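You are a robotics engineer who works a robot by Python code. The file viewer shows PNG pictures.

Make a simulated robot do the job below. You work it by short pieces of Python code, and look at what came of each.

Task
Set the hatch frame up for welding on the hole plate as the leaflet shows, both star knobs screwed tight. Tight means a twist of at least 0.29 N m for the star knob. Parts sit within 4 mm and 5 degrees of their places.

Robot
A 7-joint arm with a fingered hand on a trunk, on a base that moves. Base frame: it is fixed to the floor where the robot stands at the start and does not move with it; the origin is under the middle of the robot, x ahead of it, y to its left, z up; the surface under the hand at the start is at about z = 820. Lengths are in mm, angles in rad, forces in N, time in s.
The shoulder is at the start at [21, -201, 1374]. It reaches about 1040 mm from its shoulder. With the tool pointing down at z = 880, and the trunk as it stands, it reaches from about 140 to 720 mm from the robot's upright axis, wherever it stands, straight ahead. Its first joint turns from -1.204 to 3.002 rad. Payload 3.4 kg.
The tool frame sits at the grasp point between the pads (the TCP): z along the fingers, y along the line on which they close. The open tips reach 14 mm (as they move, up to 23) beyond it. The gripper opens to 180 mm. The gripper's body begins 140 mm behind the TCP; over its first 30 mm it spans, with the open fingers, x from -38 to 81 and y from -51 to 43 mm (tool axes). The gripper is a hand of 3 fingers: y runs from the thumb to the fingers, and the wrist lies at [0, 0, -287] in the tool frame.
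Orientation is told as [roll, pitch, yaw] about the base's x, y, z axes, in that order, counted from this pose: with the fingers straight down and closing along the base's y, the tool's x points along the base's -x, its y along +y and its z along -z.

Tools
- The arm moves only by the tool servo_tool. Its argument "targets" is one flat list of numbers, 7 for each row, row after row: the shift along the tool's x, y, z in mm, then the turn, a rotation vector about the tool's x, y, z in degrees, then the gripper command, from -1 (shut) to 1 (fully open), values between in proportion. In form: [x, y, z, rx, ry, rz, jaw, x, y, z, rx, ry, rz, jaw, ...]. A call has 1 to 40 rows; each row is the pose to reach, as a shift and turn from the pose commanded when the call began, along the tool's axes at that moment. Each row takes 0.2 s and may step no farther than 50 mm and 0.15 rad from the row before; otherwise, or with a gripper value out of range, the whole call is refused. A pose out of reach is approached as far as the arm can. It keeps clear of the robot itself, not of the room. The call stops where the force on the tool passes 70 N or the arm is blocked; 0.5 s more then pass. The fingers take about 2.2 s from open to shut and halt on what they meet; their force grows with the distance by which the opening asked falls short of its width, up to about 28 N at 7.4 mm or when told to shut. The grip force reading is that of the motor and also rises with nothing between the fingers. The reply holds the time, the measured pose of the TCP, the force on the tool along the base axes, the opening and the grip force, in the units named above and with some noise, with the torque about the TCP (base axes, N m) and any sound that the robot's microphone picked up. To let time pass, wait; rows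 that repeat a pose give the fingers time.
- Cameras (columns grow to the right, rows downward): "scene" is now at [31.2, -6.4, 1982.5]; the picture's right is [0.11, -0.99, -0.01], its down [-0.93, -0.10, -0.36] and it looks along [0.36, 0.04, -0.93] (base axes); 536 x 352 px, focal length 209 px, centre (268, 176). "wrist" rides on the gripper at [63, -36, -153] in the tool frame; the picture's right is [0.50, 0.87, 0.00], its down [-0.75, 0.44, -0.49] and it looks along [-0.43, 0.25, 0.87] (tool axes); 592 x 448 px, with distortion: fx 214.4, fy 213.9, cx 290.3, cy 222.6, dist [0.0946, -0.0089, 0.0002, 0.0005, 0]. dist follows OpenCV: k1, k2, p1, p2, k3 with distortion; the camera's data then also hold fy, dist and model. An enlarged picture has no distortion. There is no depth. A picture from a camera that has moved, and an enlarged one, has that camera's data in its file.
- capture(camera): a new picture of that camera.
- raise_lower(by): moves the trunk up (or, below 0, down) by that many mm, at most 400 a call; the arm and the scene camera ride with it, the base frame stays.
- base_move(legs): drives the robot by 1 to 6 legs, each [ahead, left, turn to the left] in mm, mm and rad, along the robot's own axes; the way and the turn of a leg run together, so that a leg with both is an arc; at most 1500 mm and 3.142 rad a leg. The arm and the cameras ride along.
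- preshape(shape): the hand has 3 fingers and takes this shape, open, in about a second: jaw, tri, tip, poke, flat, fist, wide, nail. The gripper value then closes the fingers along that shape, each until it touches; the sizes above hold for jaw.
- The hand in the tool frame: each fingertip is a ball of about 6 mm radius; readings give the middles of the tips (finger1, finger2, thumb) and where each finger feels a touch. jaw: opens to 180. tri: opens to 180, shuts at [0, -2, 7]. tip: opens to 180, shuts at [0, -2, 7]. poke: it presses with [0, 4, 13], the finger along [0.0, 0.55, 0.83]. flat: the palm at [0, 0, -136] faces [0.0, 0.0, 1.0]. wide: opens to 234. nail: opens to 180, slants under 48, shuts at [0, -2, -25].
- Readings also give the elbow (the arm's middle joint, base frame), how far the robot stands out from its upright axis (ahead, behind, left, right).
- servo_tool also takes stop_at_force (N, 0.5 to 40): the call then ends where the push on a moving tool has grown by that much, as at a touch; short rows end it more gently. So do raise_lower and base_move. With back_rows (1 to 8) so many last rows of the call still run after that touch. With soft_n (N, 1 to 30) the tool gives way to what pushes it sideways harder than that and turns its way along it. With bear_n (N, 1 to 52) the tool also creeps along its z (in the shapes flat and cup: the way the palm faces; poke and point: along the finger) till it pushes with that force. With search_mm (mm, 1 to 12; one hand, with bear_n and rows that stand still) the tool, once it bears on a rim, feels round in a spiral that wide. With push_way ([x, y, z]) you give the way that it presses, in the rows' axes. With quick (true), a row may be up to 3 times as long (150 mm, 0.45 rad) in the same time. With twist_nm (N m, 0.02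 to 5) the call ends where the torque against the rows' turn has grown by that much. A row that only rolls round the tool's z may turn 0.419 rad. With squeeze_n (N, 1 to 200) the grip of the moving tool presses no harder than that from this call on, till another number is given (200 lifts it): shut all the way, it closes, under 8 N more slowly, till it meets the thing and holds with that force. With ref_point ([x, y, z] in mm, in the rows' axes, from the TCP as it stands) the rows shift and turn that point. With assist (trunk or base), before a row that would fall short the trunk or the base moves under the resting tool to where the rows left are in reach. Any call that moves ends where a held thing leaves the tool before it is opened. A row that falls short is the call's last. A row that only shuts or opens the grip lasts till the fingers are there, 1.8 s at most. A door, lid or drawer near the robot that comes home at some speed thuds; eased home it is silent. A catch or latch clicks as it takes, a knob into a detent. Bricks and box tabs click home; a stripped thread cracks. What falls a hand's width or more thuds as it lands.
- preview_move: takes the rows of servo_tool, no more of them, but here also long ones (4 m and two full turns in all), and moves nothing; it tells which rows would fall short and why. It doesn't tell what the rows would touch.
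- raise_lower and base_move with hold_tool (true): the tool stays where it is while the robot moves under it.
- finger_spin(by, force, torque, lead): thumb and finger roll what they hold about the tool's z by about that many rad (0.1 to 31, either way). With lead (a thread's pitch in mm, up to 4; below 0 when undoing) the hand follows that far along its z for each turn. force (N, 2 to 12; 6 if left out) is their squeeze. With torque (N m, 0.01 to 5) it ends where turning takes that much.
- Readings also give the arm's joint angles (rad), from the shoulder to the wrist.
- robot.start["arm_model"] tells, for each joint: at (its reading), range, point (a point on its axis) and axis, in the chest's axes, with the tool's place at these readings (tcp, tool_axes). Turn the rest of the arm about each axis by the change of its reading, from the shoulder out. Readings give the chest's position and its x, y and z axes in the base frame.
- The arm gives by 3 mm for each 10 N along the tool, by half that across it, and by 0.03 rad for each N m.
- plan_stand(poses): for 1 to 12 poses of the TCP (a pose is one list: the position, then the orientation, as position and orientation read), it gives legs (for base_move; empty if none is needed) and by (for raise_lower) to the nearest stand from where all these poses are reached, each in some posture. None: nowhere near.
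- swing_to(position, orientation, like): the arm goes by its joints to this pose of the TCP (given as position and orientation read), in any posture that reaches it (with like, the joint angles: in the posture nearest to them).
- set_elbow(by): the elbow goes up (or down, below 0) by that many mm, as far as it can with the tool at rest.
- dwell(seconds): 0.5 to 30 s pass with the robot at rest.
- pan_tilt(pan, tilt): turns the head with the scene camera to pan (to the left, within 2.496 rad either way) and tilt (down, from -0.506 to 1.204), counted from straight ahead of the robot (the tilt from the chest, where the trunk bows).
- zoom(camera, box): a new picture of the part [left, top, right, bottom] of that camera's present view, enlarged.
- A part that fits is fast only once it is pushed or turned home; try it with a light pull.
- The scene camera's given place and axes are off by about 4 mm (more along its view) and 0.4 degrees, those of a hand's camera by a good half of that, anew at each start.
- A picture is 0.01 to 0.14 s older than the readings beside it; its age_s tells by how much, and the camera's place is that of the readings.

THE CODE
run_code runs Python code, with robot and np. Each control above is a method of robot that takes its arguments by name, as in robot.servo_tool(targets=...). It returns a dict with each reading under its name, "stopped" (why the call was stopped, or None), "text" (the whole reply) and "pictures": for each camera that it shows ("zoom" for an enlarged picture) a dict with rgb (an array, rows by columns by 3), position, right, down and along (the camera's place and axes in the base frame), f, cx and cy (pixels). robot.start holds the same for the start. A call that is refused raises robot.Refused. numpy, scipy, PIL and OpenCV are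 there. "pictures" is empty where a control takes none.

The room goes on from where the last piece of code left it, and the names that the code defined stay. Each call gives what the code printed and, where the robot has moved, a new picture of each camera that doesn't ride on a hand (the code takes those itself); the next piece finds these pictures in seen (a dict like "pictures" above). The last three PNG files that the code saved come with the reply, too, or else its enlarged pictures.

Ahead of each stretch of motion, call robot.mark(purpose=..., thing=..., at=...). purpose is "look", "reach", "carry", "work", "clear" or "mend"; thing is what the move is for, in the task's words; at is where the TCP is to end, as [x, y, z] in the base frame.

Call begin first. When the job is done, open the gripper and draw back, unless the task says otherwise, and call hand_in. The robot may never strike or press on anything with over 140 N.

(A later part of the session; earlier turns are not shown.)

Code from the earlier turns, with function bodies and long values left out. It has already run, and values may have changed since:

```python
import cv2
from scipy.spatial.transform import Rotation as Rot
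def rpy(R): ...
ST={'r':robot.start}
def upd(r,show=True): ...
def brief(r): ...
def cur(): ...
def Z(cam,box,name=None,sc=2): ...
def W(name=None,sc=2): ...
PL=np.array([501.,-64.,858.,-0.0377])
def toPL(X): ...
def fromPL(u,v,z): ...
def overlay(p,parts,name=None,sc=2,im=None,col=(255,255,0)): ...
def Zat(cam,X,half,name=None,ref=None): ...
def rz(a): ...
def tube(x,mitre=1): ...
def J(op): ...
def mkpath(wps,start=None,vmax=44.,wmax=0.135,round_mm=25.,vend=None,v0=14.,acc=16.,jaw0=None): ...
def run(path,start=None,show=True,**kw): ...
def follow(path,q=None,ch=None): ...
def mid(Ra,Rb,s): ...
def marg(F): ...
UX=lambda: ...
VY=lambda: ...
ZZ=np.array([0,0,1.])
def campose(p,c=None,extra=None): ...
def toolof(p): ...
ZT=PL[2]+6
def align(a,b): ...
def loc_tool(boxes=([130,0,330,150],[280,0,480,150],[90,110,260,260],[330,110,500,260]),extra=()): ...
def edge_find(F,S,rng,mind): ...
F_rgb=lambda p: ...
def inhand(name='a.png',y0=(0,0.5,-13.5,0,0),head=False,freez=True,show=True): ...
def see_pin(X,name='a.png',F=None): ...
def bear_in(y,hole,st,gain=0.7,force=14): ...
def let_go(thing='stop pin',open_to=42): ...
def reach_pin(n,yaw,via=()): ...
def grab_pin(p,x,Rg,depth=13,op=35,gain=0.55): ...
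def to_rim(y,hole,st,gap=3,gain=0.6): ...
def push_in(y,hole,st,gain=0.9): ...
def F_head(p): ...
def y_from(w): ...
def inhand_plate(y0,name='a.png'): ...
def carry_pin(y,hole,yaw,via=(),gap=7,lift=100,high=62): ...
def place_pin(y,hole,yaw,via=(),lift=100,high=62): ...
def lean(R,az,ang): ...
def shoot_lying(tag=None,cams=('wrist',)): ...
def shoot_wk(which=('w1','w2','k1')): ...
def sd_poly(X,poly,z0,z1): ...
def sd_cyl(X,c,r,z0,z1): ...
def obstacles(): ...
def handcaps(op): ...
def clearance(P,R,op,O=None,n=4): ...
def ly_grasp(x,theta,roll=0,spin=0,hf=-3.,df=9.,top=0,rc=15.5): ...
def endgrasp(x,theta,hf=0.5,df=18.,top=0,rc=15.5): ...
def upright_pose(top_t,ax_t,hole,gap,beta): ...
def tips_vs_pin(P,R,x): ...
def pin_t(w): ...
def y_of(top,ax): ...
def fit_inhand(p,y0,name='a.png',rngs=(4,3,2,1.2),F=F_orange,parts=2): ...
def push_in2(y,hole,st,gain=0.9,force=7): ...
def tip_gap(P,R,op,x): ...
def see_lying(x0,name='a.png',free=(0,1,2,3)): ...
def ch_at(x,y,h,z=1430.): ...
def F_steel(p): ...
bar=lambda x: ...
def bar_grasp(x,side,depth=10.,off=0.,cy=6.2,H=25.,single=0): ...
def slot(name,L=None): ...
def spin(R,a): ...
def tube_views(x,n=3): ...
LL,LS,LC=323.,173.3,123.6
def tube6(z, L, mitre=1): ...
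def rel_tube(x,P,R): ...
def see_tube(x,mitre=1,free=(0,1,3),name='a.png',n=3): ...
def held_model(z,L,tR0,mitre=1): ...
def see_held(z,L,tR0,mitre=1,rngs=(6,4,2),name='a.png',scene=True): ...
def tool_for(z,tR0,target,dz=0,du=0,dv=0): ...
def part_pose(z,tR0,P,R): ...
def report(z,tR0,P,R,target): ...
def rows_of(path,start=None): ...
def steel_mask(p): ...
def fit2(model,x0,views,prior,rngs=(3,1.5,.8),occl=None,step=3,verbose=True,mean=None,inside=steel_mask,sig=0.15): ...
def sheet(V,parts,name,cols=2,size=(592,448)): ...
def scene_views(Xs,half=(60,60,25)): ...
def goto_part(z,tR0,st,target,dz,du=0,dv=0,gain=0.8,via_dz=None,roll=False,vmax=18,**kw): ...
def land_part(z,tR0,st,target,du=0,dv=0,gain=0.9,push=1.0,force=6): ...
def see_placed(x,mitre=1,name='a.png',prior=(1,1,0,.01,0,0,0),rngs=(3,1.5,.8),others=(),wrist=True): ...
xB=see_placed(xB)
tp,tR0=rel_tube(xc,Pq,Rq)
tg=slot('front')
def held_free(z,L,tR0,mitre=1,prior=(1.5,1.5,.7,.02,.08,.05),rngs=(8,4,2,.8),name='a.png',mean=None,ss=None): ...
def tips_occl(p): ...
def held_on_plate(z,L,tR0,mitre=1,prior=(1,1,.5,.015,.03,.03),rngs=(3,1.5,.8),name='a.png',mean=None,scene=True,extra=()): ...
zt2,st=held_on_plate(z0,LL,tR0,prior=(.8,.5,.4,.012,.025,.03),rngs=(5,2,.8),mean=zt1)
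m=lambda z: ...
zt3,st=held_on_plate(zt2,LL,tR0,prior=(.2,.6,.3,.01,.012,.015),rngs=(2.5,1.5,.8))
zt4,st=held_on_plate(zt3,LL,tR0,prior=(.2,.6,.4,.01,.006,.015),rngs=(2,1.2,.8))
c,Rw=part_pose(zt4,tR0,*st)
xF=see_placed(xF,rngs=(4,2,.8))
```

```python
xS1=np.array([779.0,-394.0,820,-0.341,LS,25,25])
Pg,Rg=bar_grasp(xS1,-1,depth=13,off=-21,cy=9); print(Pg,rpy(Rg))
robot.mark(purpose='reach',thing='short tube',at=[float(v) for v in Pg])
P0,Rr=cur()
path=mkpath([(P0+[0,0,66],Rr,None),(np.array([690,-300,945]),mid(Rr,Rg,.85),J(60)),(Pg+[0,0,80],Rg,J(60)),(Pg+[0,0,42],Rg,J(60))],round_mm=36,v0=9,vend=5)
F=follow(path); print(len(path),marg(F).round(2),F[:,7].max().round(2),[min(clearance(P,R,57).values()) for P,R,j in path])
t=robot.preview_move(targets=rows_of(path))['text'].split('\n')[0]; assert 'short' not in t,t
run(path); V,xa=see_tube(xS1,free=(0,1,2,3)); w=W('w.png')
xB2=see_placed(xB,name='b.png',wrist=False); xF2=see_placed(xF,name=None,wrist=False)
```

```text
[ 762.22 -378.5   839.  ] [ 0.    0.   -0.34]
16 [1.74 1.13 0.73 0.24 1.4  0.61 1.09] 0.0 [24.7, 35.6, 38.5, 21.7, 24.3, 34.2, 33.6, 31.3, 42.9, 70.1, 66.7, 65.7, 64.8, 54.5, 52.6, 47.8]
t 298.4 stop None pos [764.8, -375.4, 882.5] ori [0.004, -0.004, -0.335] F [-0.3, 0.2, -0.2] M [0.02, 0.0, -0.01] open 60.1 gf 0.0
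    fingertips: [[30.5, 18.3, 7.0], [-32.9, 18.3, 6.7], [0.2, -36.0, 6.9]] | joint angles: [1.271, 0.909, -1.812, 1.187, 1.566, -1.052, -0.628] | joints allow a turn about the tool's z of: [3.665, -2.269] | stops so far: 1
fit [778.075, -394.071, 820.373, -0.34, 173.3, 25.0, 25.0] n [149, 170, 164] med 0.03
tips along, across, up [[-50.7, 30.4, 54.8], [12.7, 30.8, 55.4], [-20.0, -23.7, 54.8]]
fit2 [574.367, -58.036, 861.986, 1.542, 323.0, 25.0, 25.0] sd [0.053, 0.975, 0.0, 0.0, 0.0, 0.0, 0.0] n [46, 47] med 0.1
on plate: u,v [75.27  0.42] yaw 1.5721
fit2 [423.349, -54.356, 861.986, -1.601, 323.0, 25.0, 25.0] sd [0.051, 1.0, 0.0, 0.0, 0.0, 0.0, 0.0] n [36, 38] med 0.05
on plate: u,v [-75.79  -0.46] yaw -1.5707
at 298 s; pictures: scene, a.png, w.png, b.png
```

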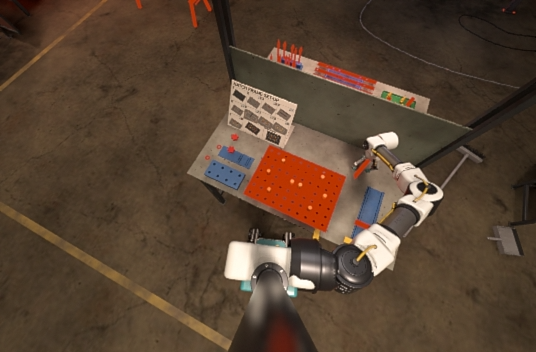

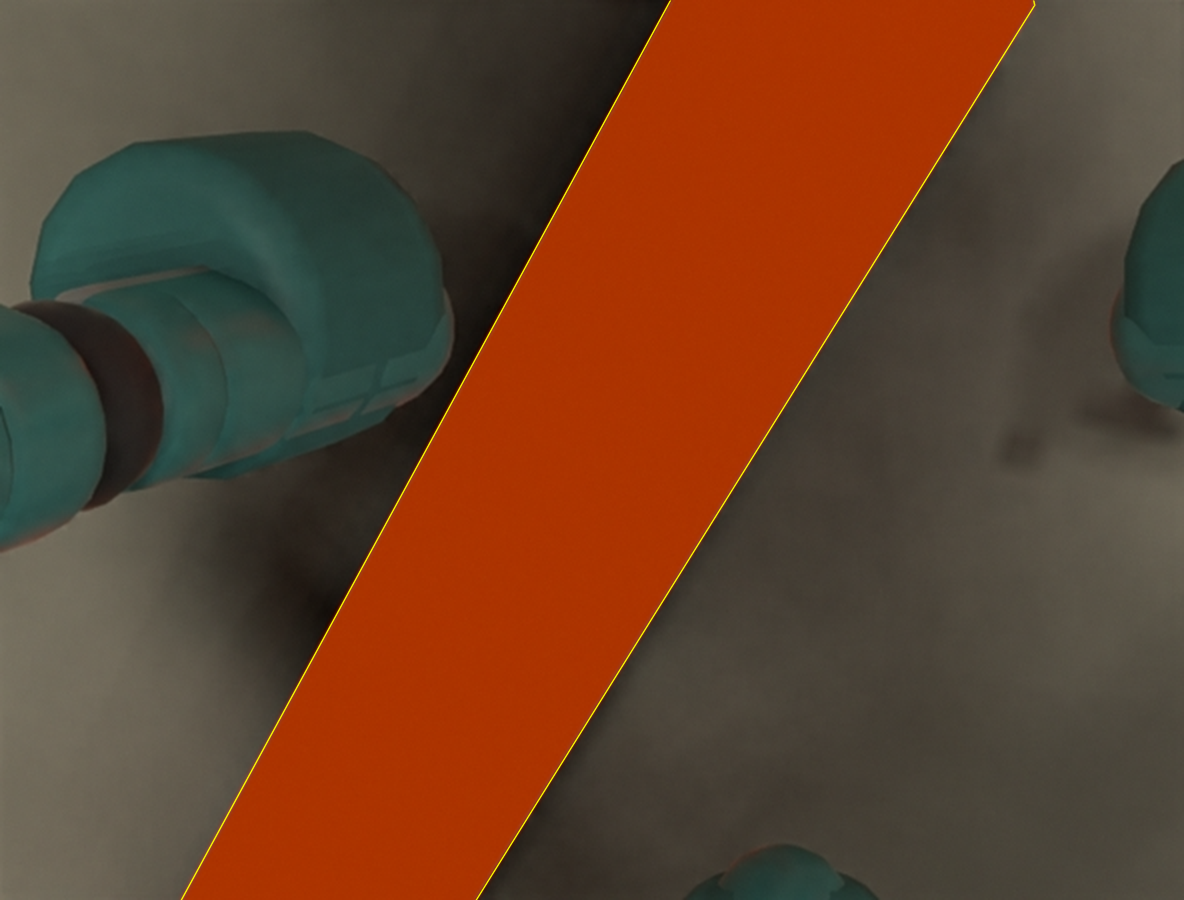

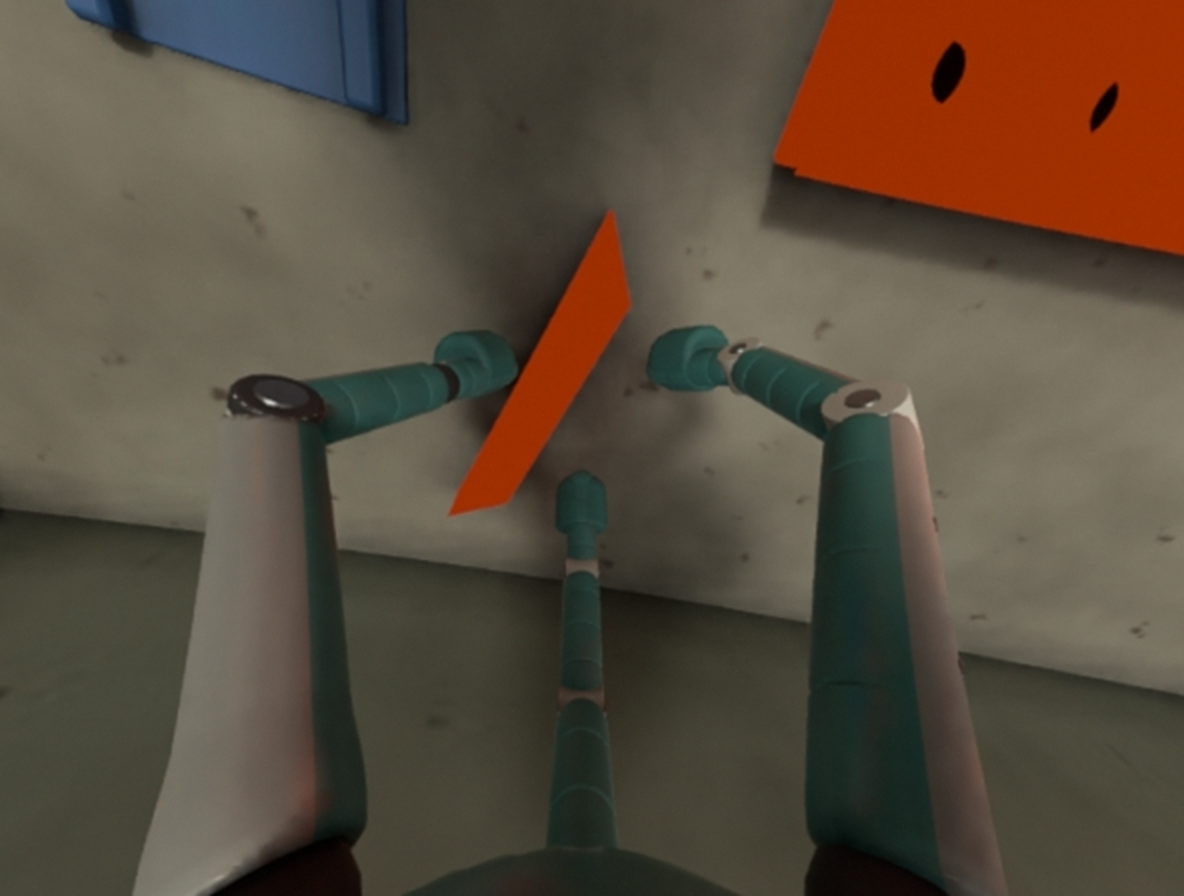

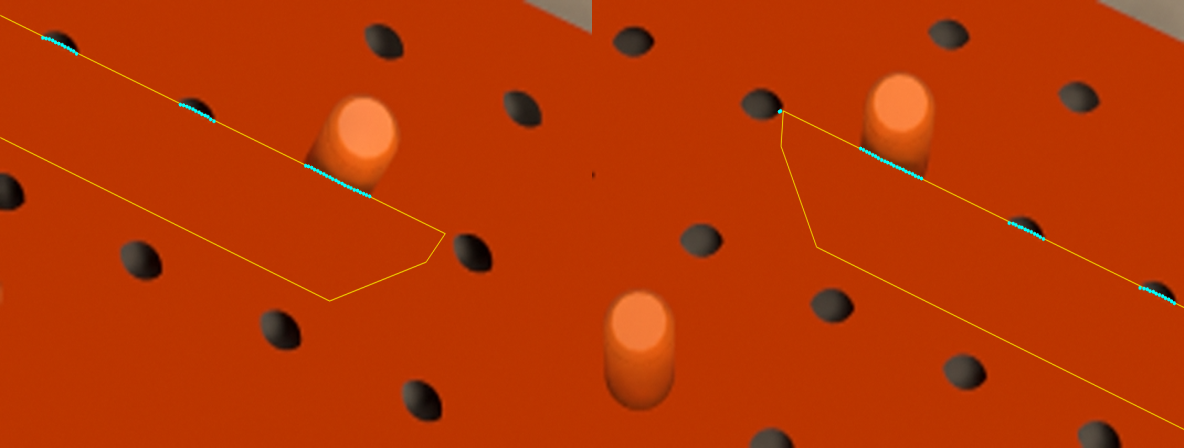

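```python
xa[2]=820.2
st=toolof(V[1]); Pg,Rg=bar_grasp(xa,-1,depth=13,off=-20.5,cy=9); Pt=Pg.copy(); Pt[:2]=st[0][:2]+0.7*(Pg-st[0])[:2]
path=mkpath([(Pt+[0,0,22],Rg,J(60)),(Pt,Rg,J(56))],start=st,vmax=18,v0=8,vend=4,round_mm=10)
run(path+[path[-1],(Pt,Rg,-1),(Pt,Rg,-1)],start=st,squeeze_n=200)
V,xc=see_tube(xa,free=(0,1,2,3),name='b.png')
Pq,Rq=toolof(V[0]); tp,tR0=rel_tube(xc,Pq,Rq); zt=np.r_[tp,0,0,0]; print(zt)
```

```text
t 301.2 stop None pos [762.8, -376.2, 837.5] ori [0.004, -0.002, -0.341] F [0.2, 0.7, 0.0] M [0.02, 0.0, 0.03] open 26.5 gf 0.9
    mean force: [0.0, 0.22, 0.14] | fingertips: [[9.6, 6.6, 7.8], [-15.5, 8.8, 7.7], [-0.3, -27.7, 8.6]] | touch: [[9.2, 2.3, 7.8], -, [0.0, -22.2, 8.0]] | joint angles: [1.194, 0.836, -1.82, 1.056, 1.599, -0.981, -0.679] | joints allow a turn about the tool's z of: [3.665, -2.269] | stops so far: 1
fit [779.148, -392.744, 819.822, -0.342, 173.3, 25.0, 25.0] n [101, 104, 163] med 0.02
tips along, across, up [[-31.7, 17.0, 9.4], [-6.6, 19.3, 9.5], [-21.7, -17.2, 8.4]]
[-22.05 -10.52  17.1    0.     0.     0.  ]
at 301 s; pictures: scene, b.png
```

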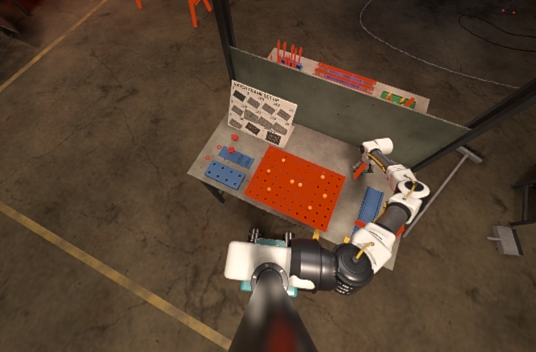

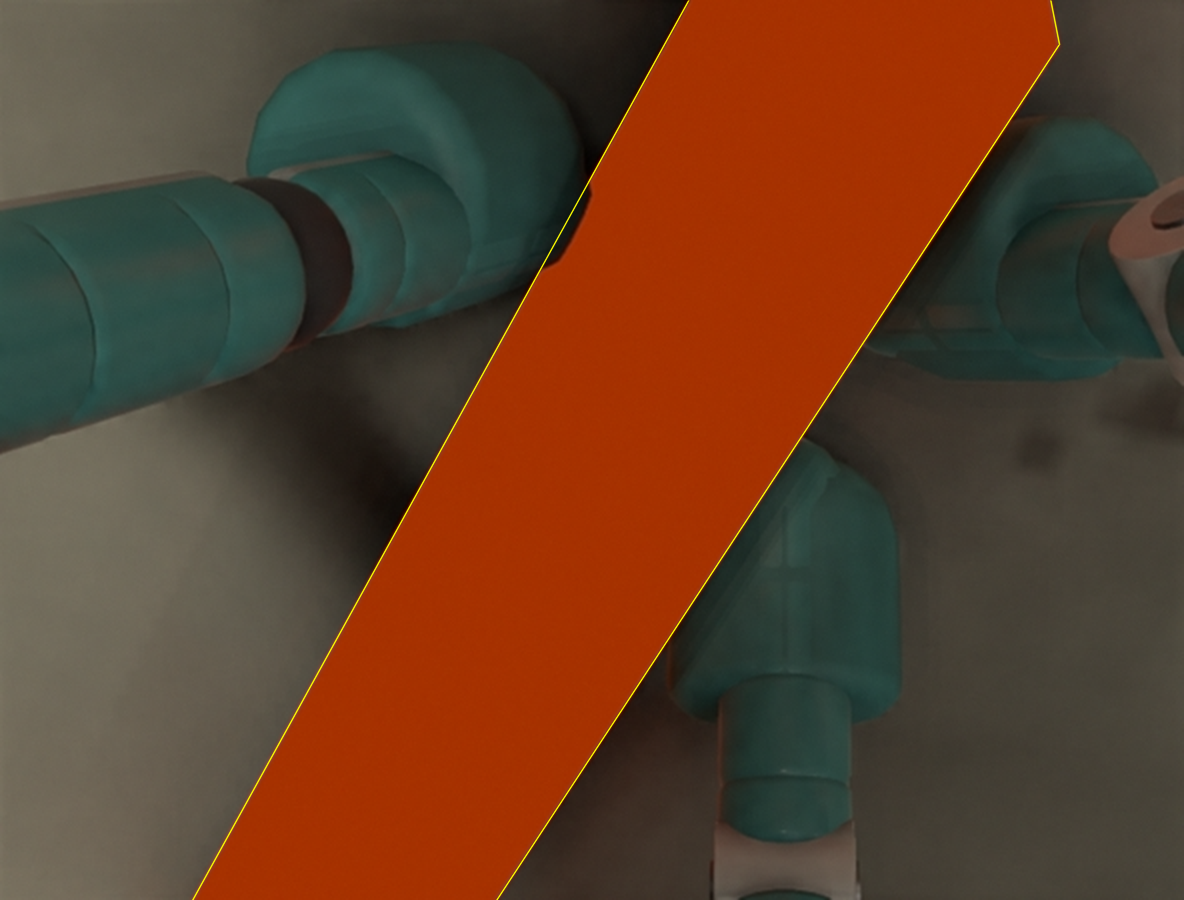

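```python
r=robot.capture(camera='wrist'); print(r['text']); print([k for k in r])
```

```text
taken
['stopped', 'text', 'taken', 'pictures']
at 301 s; pictures: none, as the robot has not moved
```

```python
r=upd(robot.servo_tool(targets=[0,0,0,0,0,0,-1]*2,squeeze_n=28))
```

```text
t 302.7 stop None pos [762.9, -377.6, 836.4] ori [0.004, -0.002, -0.341] F [0.3, -0.6, -1.0] M [0.02, -0.01, -0.02] open 25.7 gf 27.6
    mean force: [-0.27, 0.15, 0.07] | fingertips: [[0.2, 5.6, 5.5], [-5.7, 6.4, 5.5], [-0.5, -24.4, 6.4]] | touch: [[0.0, 3.9, 7.2], [-3.6, 4.2, 6.6], [-0.1, -23.3, 6.1]] | joint angles: [1.192, 0.836, -1.82, 1.056, 1.599, -0.979, -0.679] | joints allow a turn about the tool's z of: [3.665, -2.269] | stops so far: 1
at 303 s; pictures: scene
```

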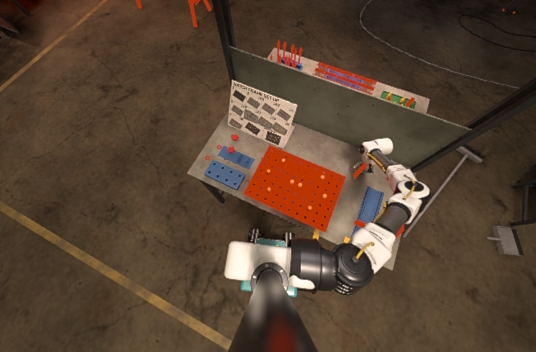

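```python
V,xc=see_tube(xc,free=(0,1,2,3),name='b.png')
Pq,Rq=toolof(V[0]); tp,tR0=rel_tube(xc,Pq,Rq); zt=np.r_[tp,0,0,0]; print(zt,np.degrees(np.arctan2(tR0[1,0],tR0[0,0])))
tg=slot('right'); Pp,_=tool_for(zt,tR0,tg)
robot.mark(purpose='carry',thing='short tube',at=[float(v) for v in Pp])
P,R=cur(); run([(P+ZZ*h,R,-1) for h in (3,8,14,18)],start=(P,R))
zt1=held_free(zt,LS,tR0,prior=(1,1.5,.7,.03,.2,.08),rngs=(10,6,3,1.5,.8))
q=Zat('scene',xc[:3]+[0,0,25],[110,70,30]); P,R=toolof(Z('wrist',[200,150,400,300])); overlay(q,[held_model(zt1,LS,tR0)@R.T+P],'c.png');
```

```text
fit [779.871, -395.973, 820.128, -0.39, 173.3, 25.0, 25.0] n [107, 120, 174] med 0.04
tips along, across, up [[-24.0, 15.7, 10.9], [-18.1, 16.8, 10.9], [-21.9, -14.2, 9.9]]
[-23.   -11.3   16.34   0.     0.     0.  ] -177.29074079309976
t 304.1 stop None pos [763.9, -377.1, 855.4] ori [0.004, 0.0, -0.341] F [0.1, -0.2, -2.5] M [0.04, 0.04, -0.01] open 26.7 gf 28.0
    fingertips: [[0.9, 3.4, 6.2], [-7.3, 4.0, 5.2], [0.8, -27.3, 5.4]] | touch: [[0.6, 1.8, 7.3], [-4.6, 1.8, 6.2], [0.3, -24.3, 5.7]] | joint angles: [1.222, 0.864, -1.813, 1.105, 1.587, -1.012, -0.66] | joints allow a turn about the tool's z of: [3.665, -2.269] | stops so far: 1
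fit2 [-22.348, -13.372, 16.681, -0.008, 0.067, 0.02] sd [0.229, 0.054, 0.46, 0.005, 0.004, 0.001] n [131, 158, 197] med 0.02
at 304 s; pictures: scene, b.png, a.png, c.png
```

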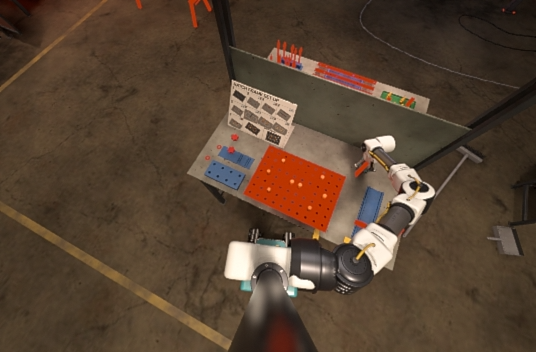

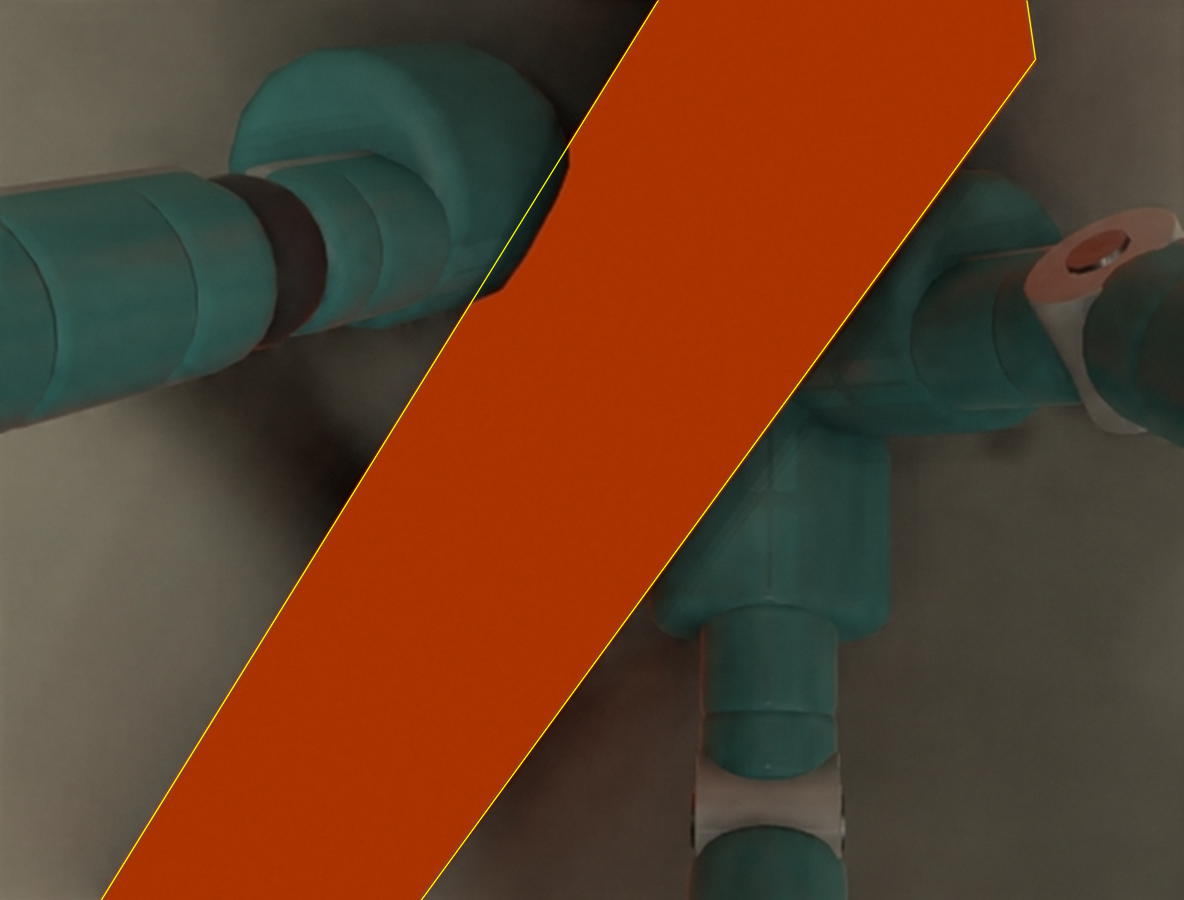

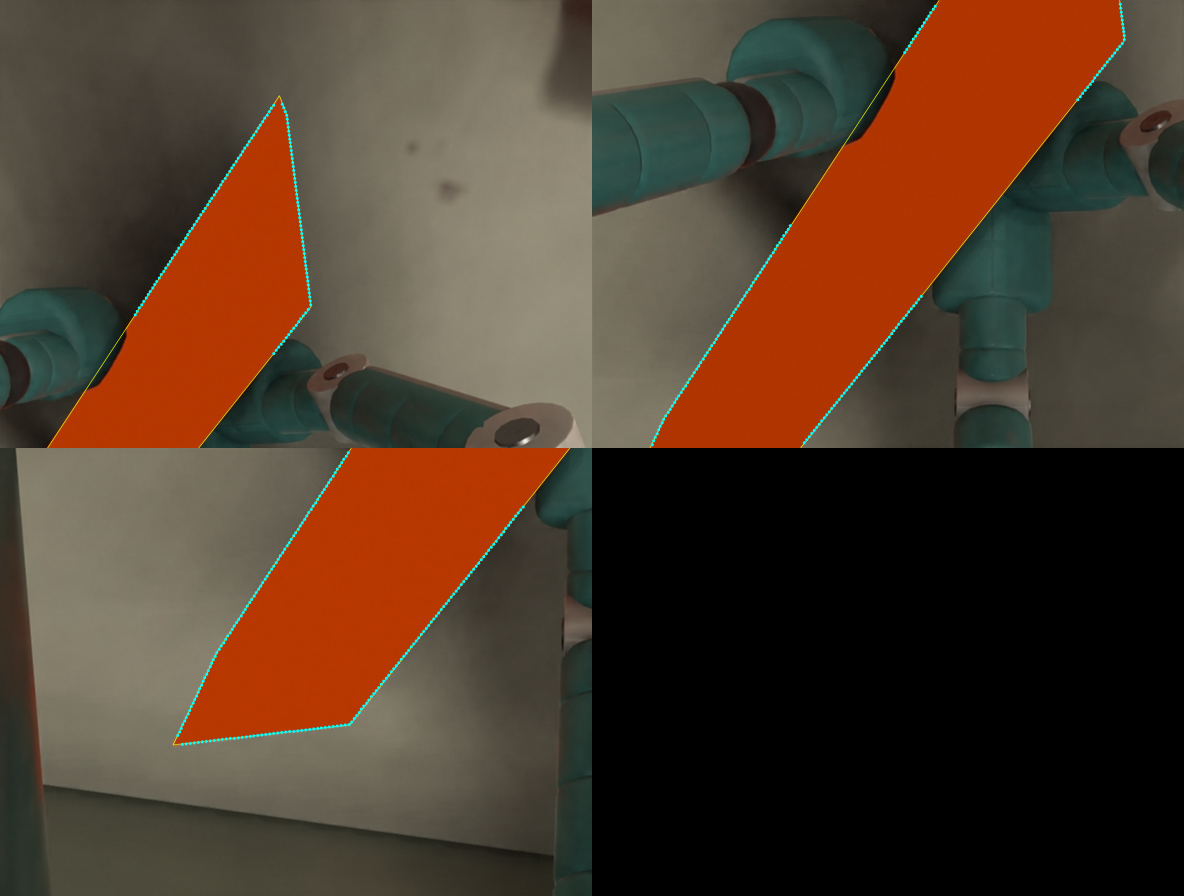

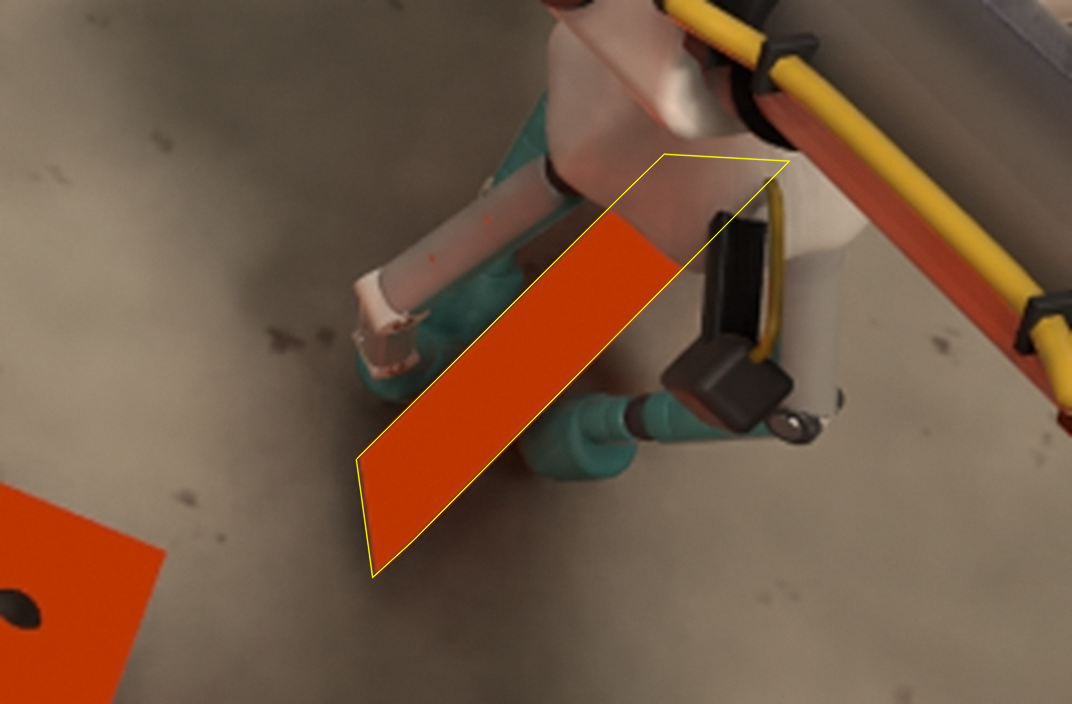

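```python
Ph,Rh=tool_for(zt1,tR0,tg,dz=54,dv=1.5); P0,Rr=cur(); print(Ph,rpy(Rh))
path=mkpath([(P0+[-10,5,85],Rr,None),(np.array([620,-265,962]),mid(Rr,Rh,.8),None),(Ph+[22,-6,22],Rh,None),(Ph,Rh,None)],round_mm=40,v0=10,vend=4,acc=12,vmax=40)
F=follow(path); print(len(path),marg(F).round(2),F[:,7].max().round(2),[(round(P[0]),round(P[2]-17)) for P,R,j in path])
t=robot.preview_move(targets=rows_of(path))['text'].split('\n')[0]; assert 'short' not in t,t
run(path+[path[-1]])
zt2,st=held_on_plate(zt1,LS,tR0,prior=(.6,1,.6,.015,.05,.04),rngs=(6,3,1.5,.8)); report(zt2,tR0,*st,tg); w=W('w.png')
```

```text
[ 470.74 -191.57  931.06] [-0.   -0.07  0.04]
15 [1.69 1.28 0.8  0.17 1.29 0.68 2.33] 0.0 [(762, 853), (759, 878), (753, 909), (733, 926), (704, 931), (675, 936), (646, 941), (616, 944), (584, 942), (551, 940), (523, 938), (501, 934), (485, 926), (476, 918), (471, 914)]
t 308.6 stop None pos [470.3, -190.8, 929.5] ori [-0.007, -0.061, 0.035] F [0.6, 0.1, -2.4] M [0.04, 0.08, 0.02] open 26.6 gf 28.1
    fingertips: [[0.7, 2.9, 4.5], [-7.1, 3.4, 5.7], [0.3, -28.0, 6.5]] | touch: [[0.0, 1.6, 6.9], [-6.5, 0.1, 6.2], [0.0, -25.6, 6.0]] | joint angles: [1.265, 1.084, -1.998, 2.354, 0.876, -1.229, 0.14] | joints allow a turn about the tool's z of: [2.967, -3.316] | stops so far: 1
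located by 18 holes: shift [-0.19  1.16  0.04] turn [ 1.5 -1.9  0.4] mrad; rms 0.06
fit2 [-22.197, -15.238, 16.374, -0.014, 0.095, 0.044] sd [0.226, 0.231, 0.529, 0.009, 0.008, 0.003] n [15, 32, 23, 11] med 0.02
part - place: u,v,z [-1.03  0.1  53.3 ] roll,pitch,yaw [0.0006, 0.0354, -0.024]
at 309 s; pictures: scene, a.png, w.png
```

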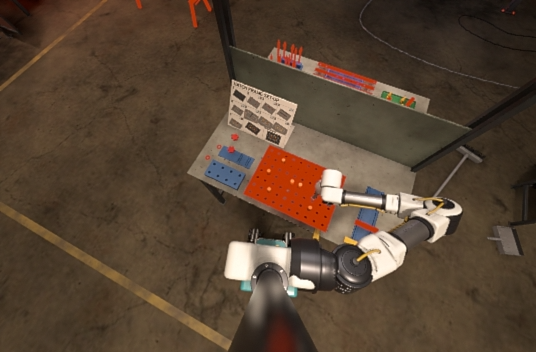

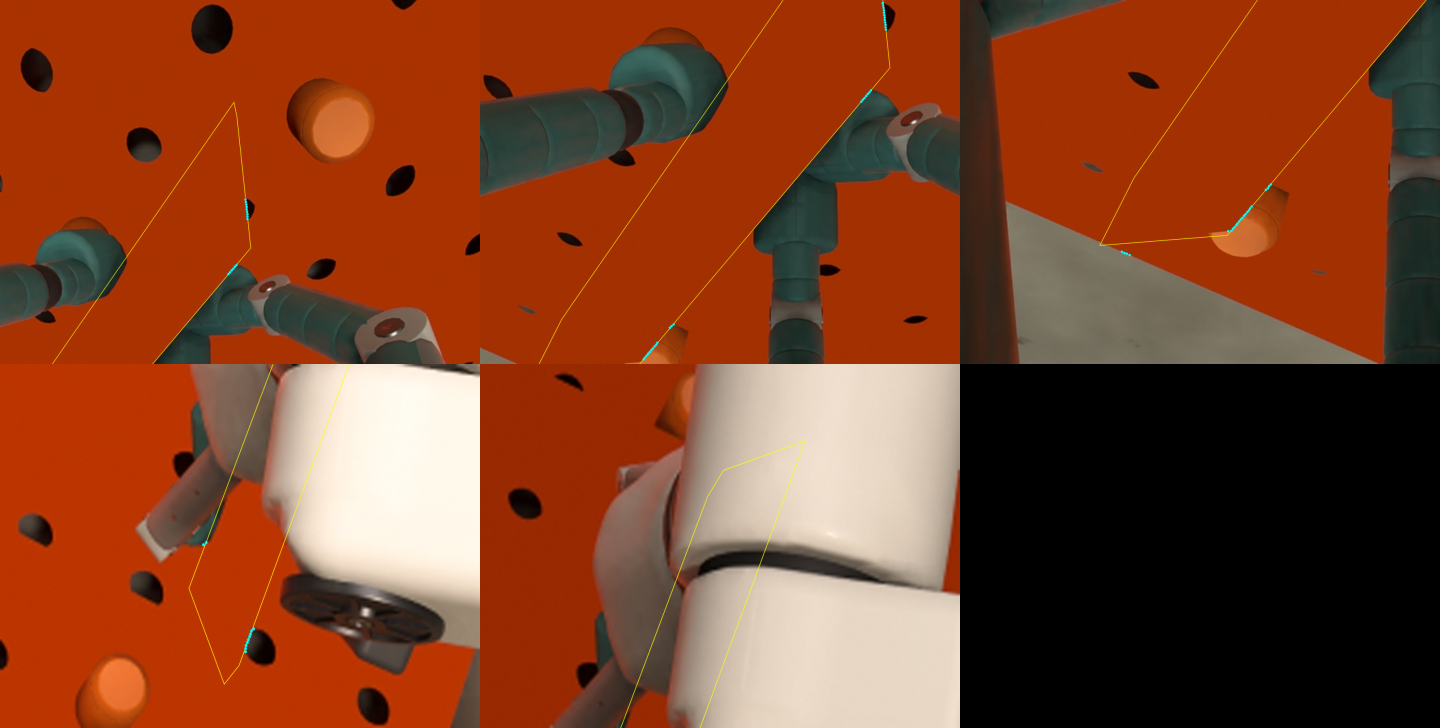

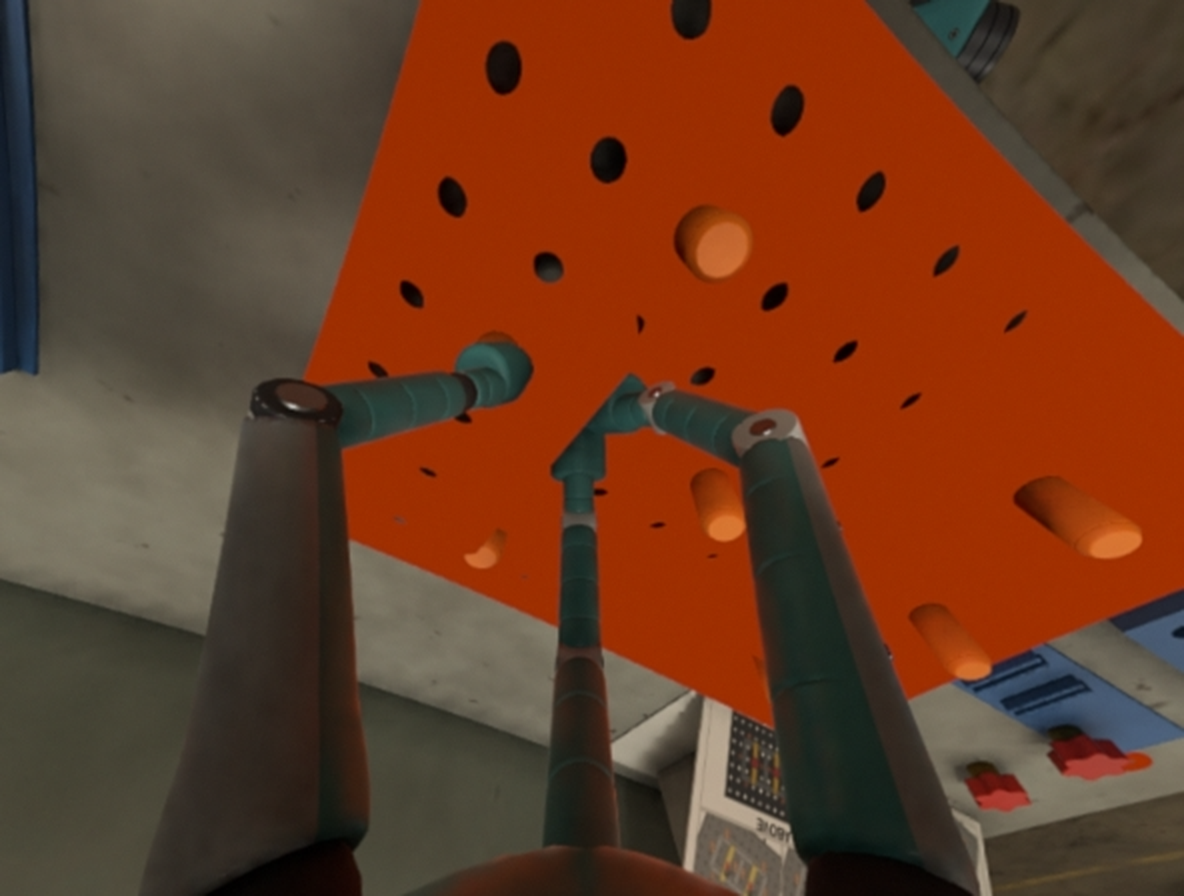

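```python
P,R=st; pts=held_model(zt2,LS,tR0)@R.T+P
V=[Zat('wrist',pts[5],[22,22,12]),Zat('wrist',pts[7]*.7+pts[1]*.3,[22,22,12]),Zat('wrist',P+R@[-12,-6,2],[30,30,14]),Zat('wrist',P+R@[-5,-27,2],[26,26,14])]
st,ws=loc_tool()
for v in V: v['ex']=ws[0]['ex']
P,R=st; m=lambda z:[held_model(z,LS,tR0)@R.T+P]
z0=zt2.copy(); z0[4]+=0.012
def loose_steel(p):
    im=cv2.GaussianBlur(p['rgb'].astype(np.float32),(0,0),1.0); r=im[...,0]+1
    return (im[...,2]/r<0.08)&(np.abs(im[...,1]/r-0.28)<0.06)&(r>110)
zt2b=fit2(m,z0,V,(.6,1,.6,.015,.05,.04),(1.5,1,.6),occl={'wrist':[]},mean=np.r_[zt1[:3],zt1[3],zt2[4:]],inside=loose_steel)
sheet(V,m(zt2b),'a.png'); report(zt2b,tR0,*st,tg)
```

```text
located by 18 holes: shift [-0.18  1.16  0.04] turn [ 1.5 -1.9  0.4] mrad; rms 0.06
fit2 [-21.838, -14.899, 17.174, -0.015, 0.108, 0.039] sd [0.306, 0.226, 0.491, 0.01, 0.005, 0.002] n [53, 56, 124, 101] med 0.01
part - place: u,v,z [-1.36  0.41 52.48] roll,pitch,yaw [0.0016, 0.0484, -0.0193]
at 309 s; pictures: a.png
```

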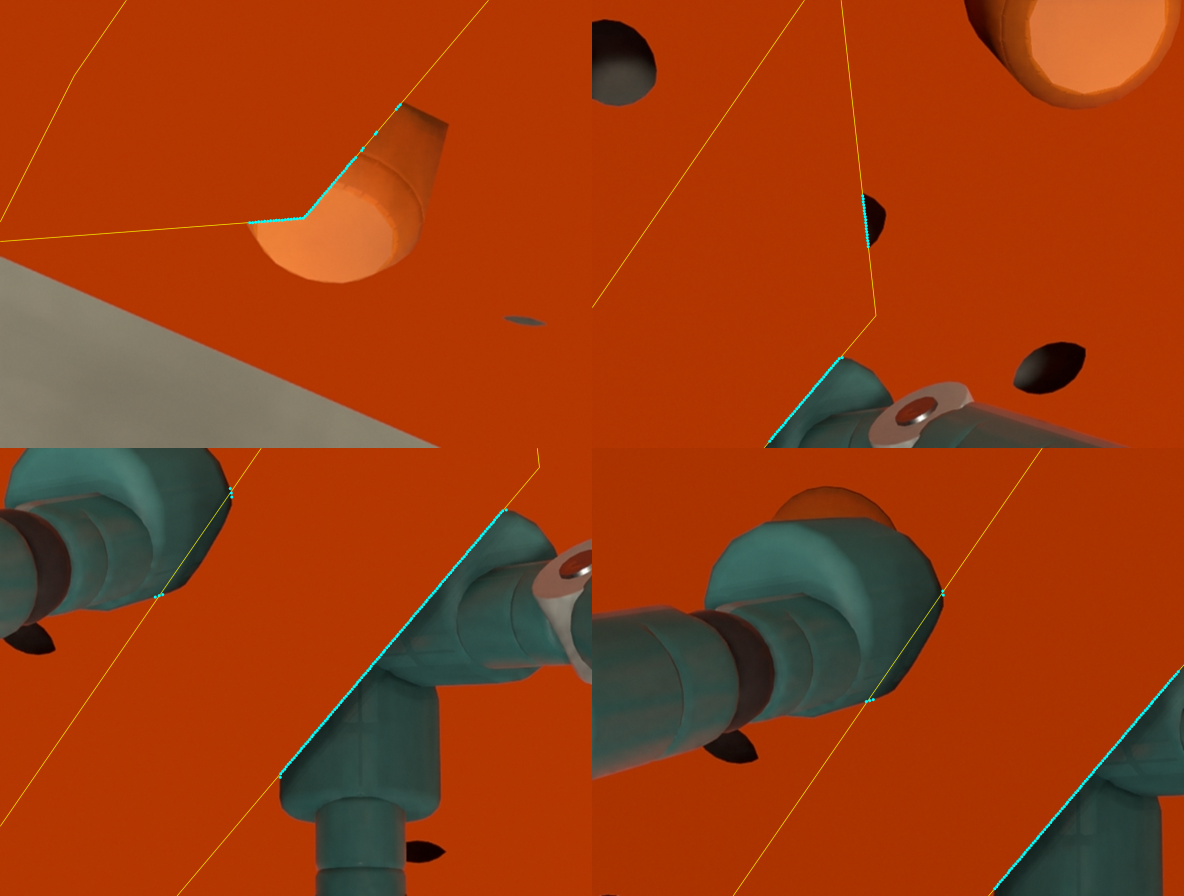

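```python
def inhand_tube(z,L,tR0,mitre=1,prior=(.4,.8,.4,.012,.02,.03),rngs=(3,1.5,.7),name='a.png',mean=None):
    P,R=cur(); pts=held_model(z,L,tR0,mitre)@R.T+P; c,Rw=part_pose(z,tR0,P,R); ex=Rw[:,0]; up=Rw[:,2]
    V=[Zat('wrist',c+ex*s*(L/2-14)+up*20,[30,30,14]) for s in (-1,1)]+[Zat('wrist',P+R@[0,-12,2],[36,36,16]),Zat('wrist',c+up*15,[44,44,16])]
    st,ws=loc_tool()
    for v in V: v['ex']=ws[0].get('ex',np.zeros(6))
    P,R=st; m=lambda z:[held_model(z,L,tR0,mitre)@R.T+P]
    cam=toolof(V[0])[1].T@(campose(V[0])[0]-P); near=[o for o,t in zip(tips_occl(V[0]),np.array(ST['r']['fingertips'])) if ((t-z[:3])@tR0[:,1])*((cam-z[:3])@tR0[:,1])>0]
    z=fit2(m,z,V,prior,rngs,occl={'wrist':near},mean=mean,inside=loose_steel)
    if name: sheet(V,m(z),name)
    return z,st
zp_=zt2b.copy(); zp_[4]+=0.012; zp_[5]+=0.003
goto_part(zp_,tR0,st,tg,dz=31,dv=0.3,gain=0.85,roll=True,vmax=12)
zt3,st=inhand_tube(zp_,LS,tR0); report(zt3,tR0,*st,tg)
```

```text
t 309.7 stop None pos [470.2, -192.9, 906.9] ori [-0.012, -0.122, 0.064] F [-0.5, -0.4, -1.9] M [0.04, 0.05, 0.03] open 26.6 gf 27.2
    fingertips: [[0.7, 2.9, 4.5], [-7.1, 3.4, 5.7], [0.3, -28.0, 6.5]] | touch: [[-0.6, 1.2, 7.5], [-6.7, 0.1, 5.5], [-0.7, -24.9, 6.6]] | joint angles: [1.199, 1.068, -2.03, 2.335, 0.721, -1.215, 0.178] | joints allow a turn about the tool's z of: [2.967, -3.316] | stops so far: 1
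located by 12 holes: shift [0.61 0.55 0.23] turn [ 1.5 -1.3 -0.1] mrad; rms 0.1
fit2 [-21.756, -14.909, 17.196, -0.015, 0.112, 0.039] sd [0.233, 0.268, 0.35, 0.011, 0.004, 0.002] n [46, 11, 112, 102] med 0.02
part - place: u,v,z [-0.27  0.16 31.41] roll,pitch,yaw [-0.0006, -0.0086, 0.0066]
at 310 s; pictures: scene, a.png
```

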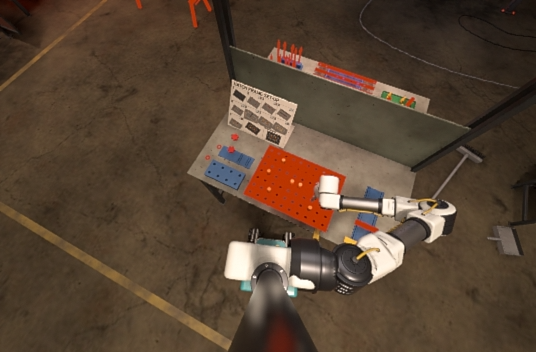

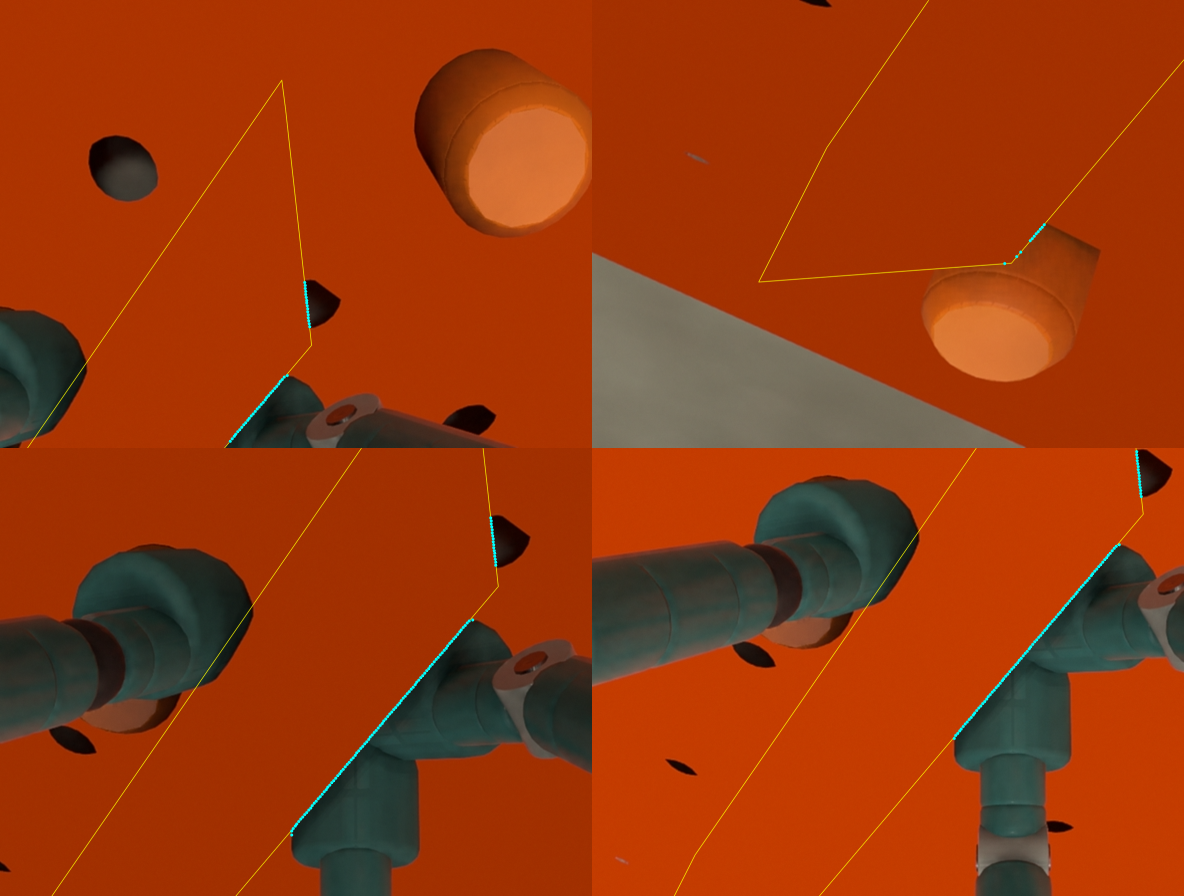

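```python
def sink_part(z,tR0,st,target,du=0,dv=0,gain=0.9,push=1.2,force=5,step=4.5):
    P,R=st; c,Rw=part_pose(z,tR0,P,R); d=toPL(c)-toPL(target[:3]); e=Rot.from_matrix(rz(target[3]).T@Rw).as_rotvec()
    Rc=rz(target[3])@Rot.from_rotvec([0,-e[1]*.7,-e[2]]).as_matrix()@rz(target[3]).T; Rt=Rc@R
    c1=c+gain*(UX()*(du-d[0])+VY()*(dv-d[1])); pos=lambda h:np.r_[c1[:2],target[2]+h]-Rt@z[:3]
    hs=[d[2]-1,d[2]-3]+list(np.arange(d[2]-6.5,2.5,-step))+[1.5,0,-push]
    return run([(pos(h),Rt,-1) for h in hs+[-push]],start=st,stop_at_force=force)
sink_part(zt3,tR0,st,tg,dv=-0.5)
zt4,st=inhand_tube(zt3,LS,tR0); report(zt4,tR0,*st,tg)
```

```text
t 312.4 stop stopped in row 11: the force on the tool changed by as much as was asked; the commanded pose now lies on the row's line, as far along as the tool got pos [471.6, -193.3, 878.6] ori [-0.012, -0.119, 0.055] F [-0.3, -0.1, -1.7] M [0.03, -0.02, 0.01] open 27.0 gf 27.6
    fingertips: [[0.9, 3.3, 5.2], [-7.1, 2.2, 5.8], [0.3, -28.0, 6.5]] | touch: [[0.6, -0.4, 7.5], [-5.8, -0.4, 6.1], [0.5, -26.9, 6.5]] | joint angles: [1.143, 1.042, -2.033, 2.265, 0.679, -1.168, 0.188] | joints allow a turn about the tool's z of: [4.363, -3.316] | stops so far: 1 | stopped in row 11: the force on the tool changed by as much as was asked; the commanded pose now lies on the row's line, as far along as the tool got
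located by 9 holes: shift [ 0.25  0.87 -0.81] turn [ 1.6 -0.   0.8] mrad; rms 0.13
fit2 [-21.812, -15.301, 17.212, -0.017, 0.119, 0.043] sd [0.349, 0.267, 0.394, 0.011, 0.01, 0.003] n [45, 7, 111, 105] med 0.01
part - place: u,v,z [ 1.   -1.26  1.67] roll,pitch,yaw [0.0021, 0.0028, -0.0059]
at 312 s; pictures: scene, a.png
```

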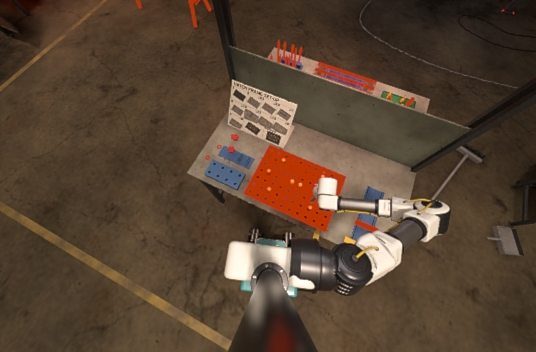

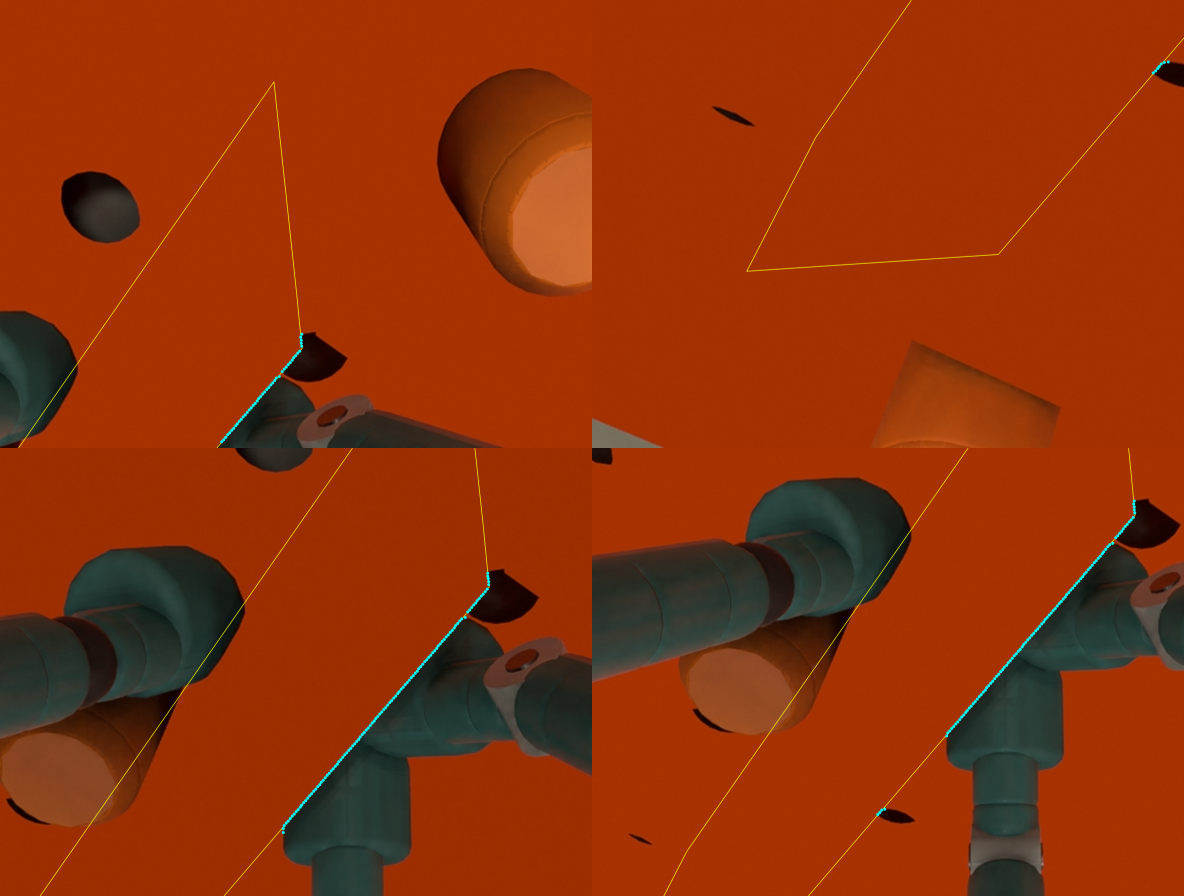

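```python
P,R=cur(); d=-ZZ*1.3-UX()*0.7
run([(P+d,R,-1),(P+d,R,-1)],start=(P,R),show=False)
let_go('short tube',open_to=57); brief(ST['r'])
xR=np.r_[fromPL(0.4,-150.4,ZT),PL[3]-0.004,LS,25,25]
xR=see_placed(xR,others=tube(xB)+tube(xF),prior=(1,1,0,.015,0,0,0))
```

```text
t 318.5 stop None pos [479.4, -195.1, 881.7] ori [-0.002, -0.112, 0.03] F [14.1, -5.9, 11.3] M [0.41, 0.86, -0.62] open 63.5 gf 0.1
    mean force: [9.82, -4.44, 7.63] | fingertips: [[28.1, 16.1, 8.4], [-30.2, 16.9, 7.3], [-0.1, -42.4, 6.6]] | touch: [[47.3, 23.7, -11.6], -, [-3.2, -40.6, 7.8]] | joint angles: [1.157, 1.047, -2.018, 2.262, 0.717, -1.166, 0.185] | joints allow a turn about the tool's z of: [4.363, -3.316] | stops so far: 1
located by 9 holes: shift [0.35 1.22 0.66] turn [ 2.  -0.1 -0.6] mrad; rms 0.19
fit2 [494.966, -205.38, 861.986, 0.009, 173.3, 25.0, 25.0] sd [1.0, 0.051, 0.0, 0.002, 0.0, 0.0, 0.0] n [16, 21, 15, 5] med 0.12
on plate: u,v [   0.35 -149.25] yaw 0.0389
at 320 s; pictures: scene, a.png
```

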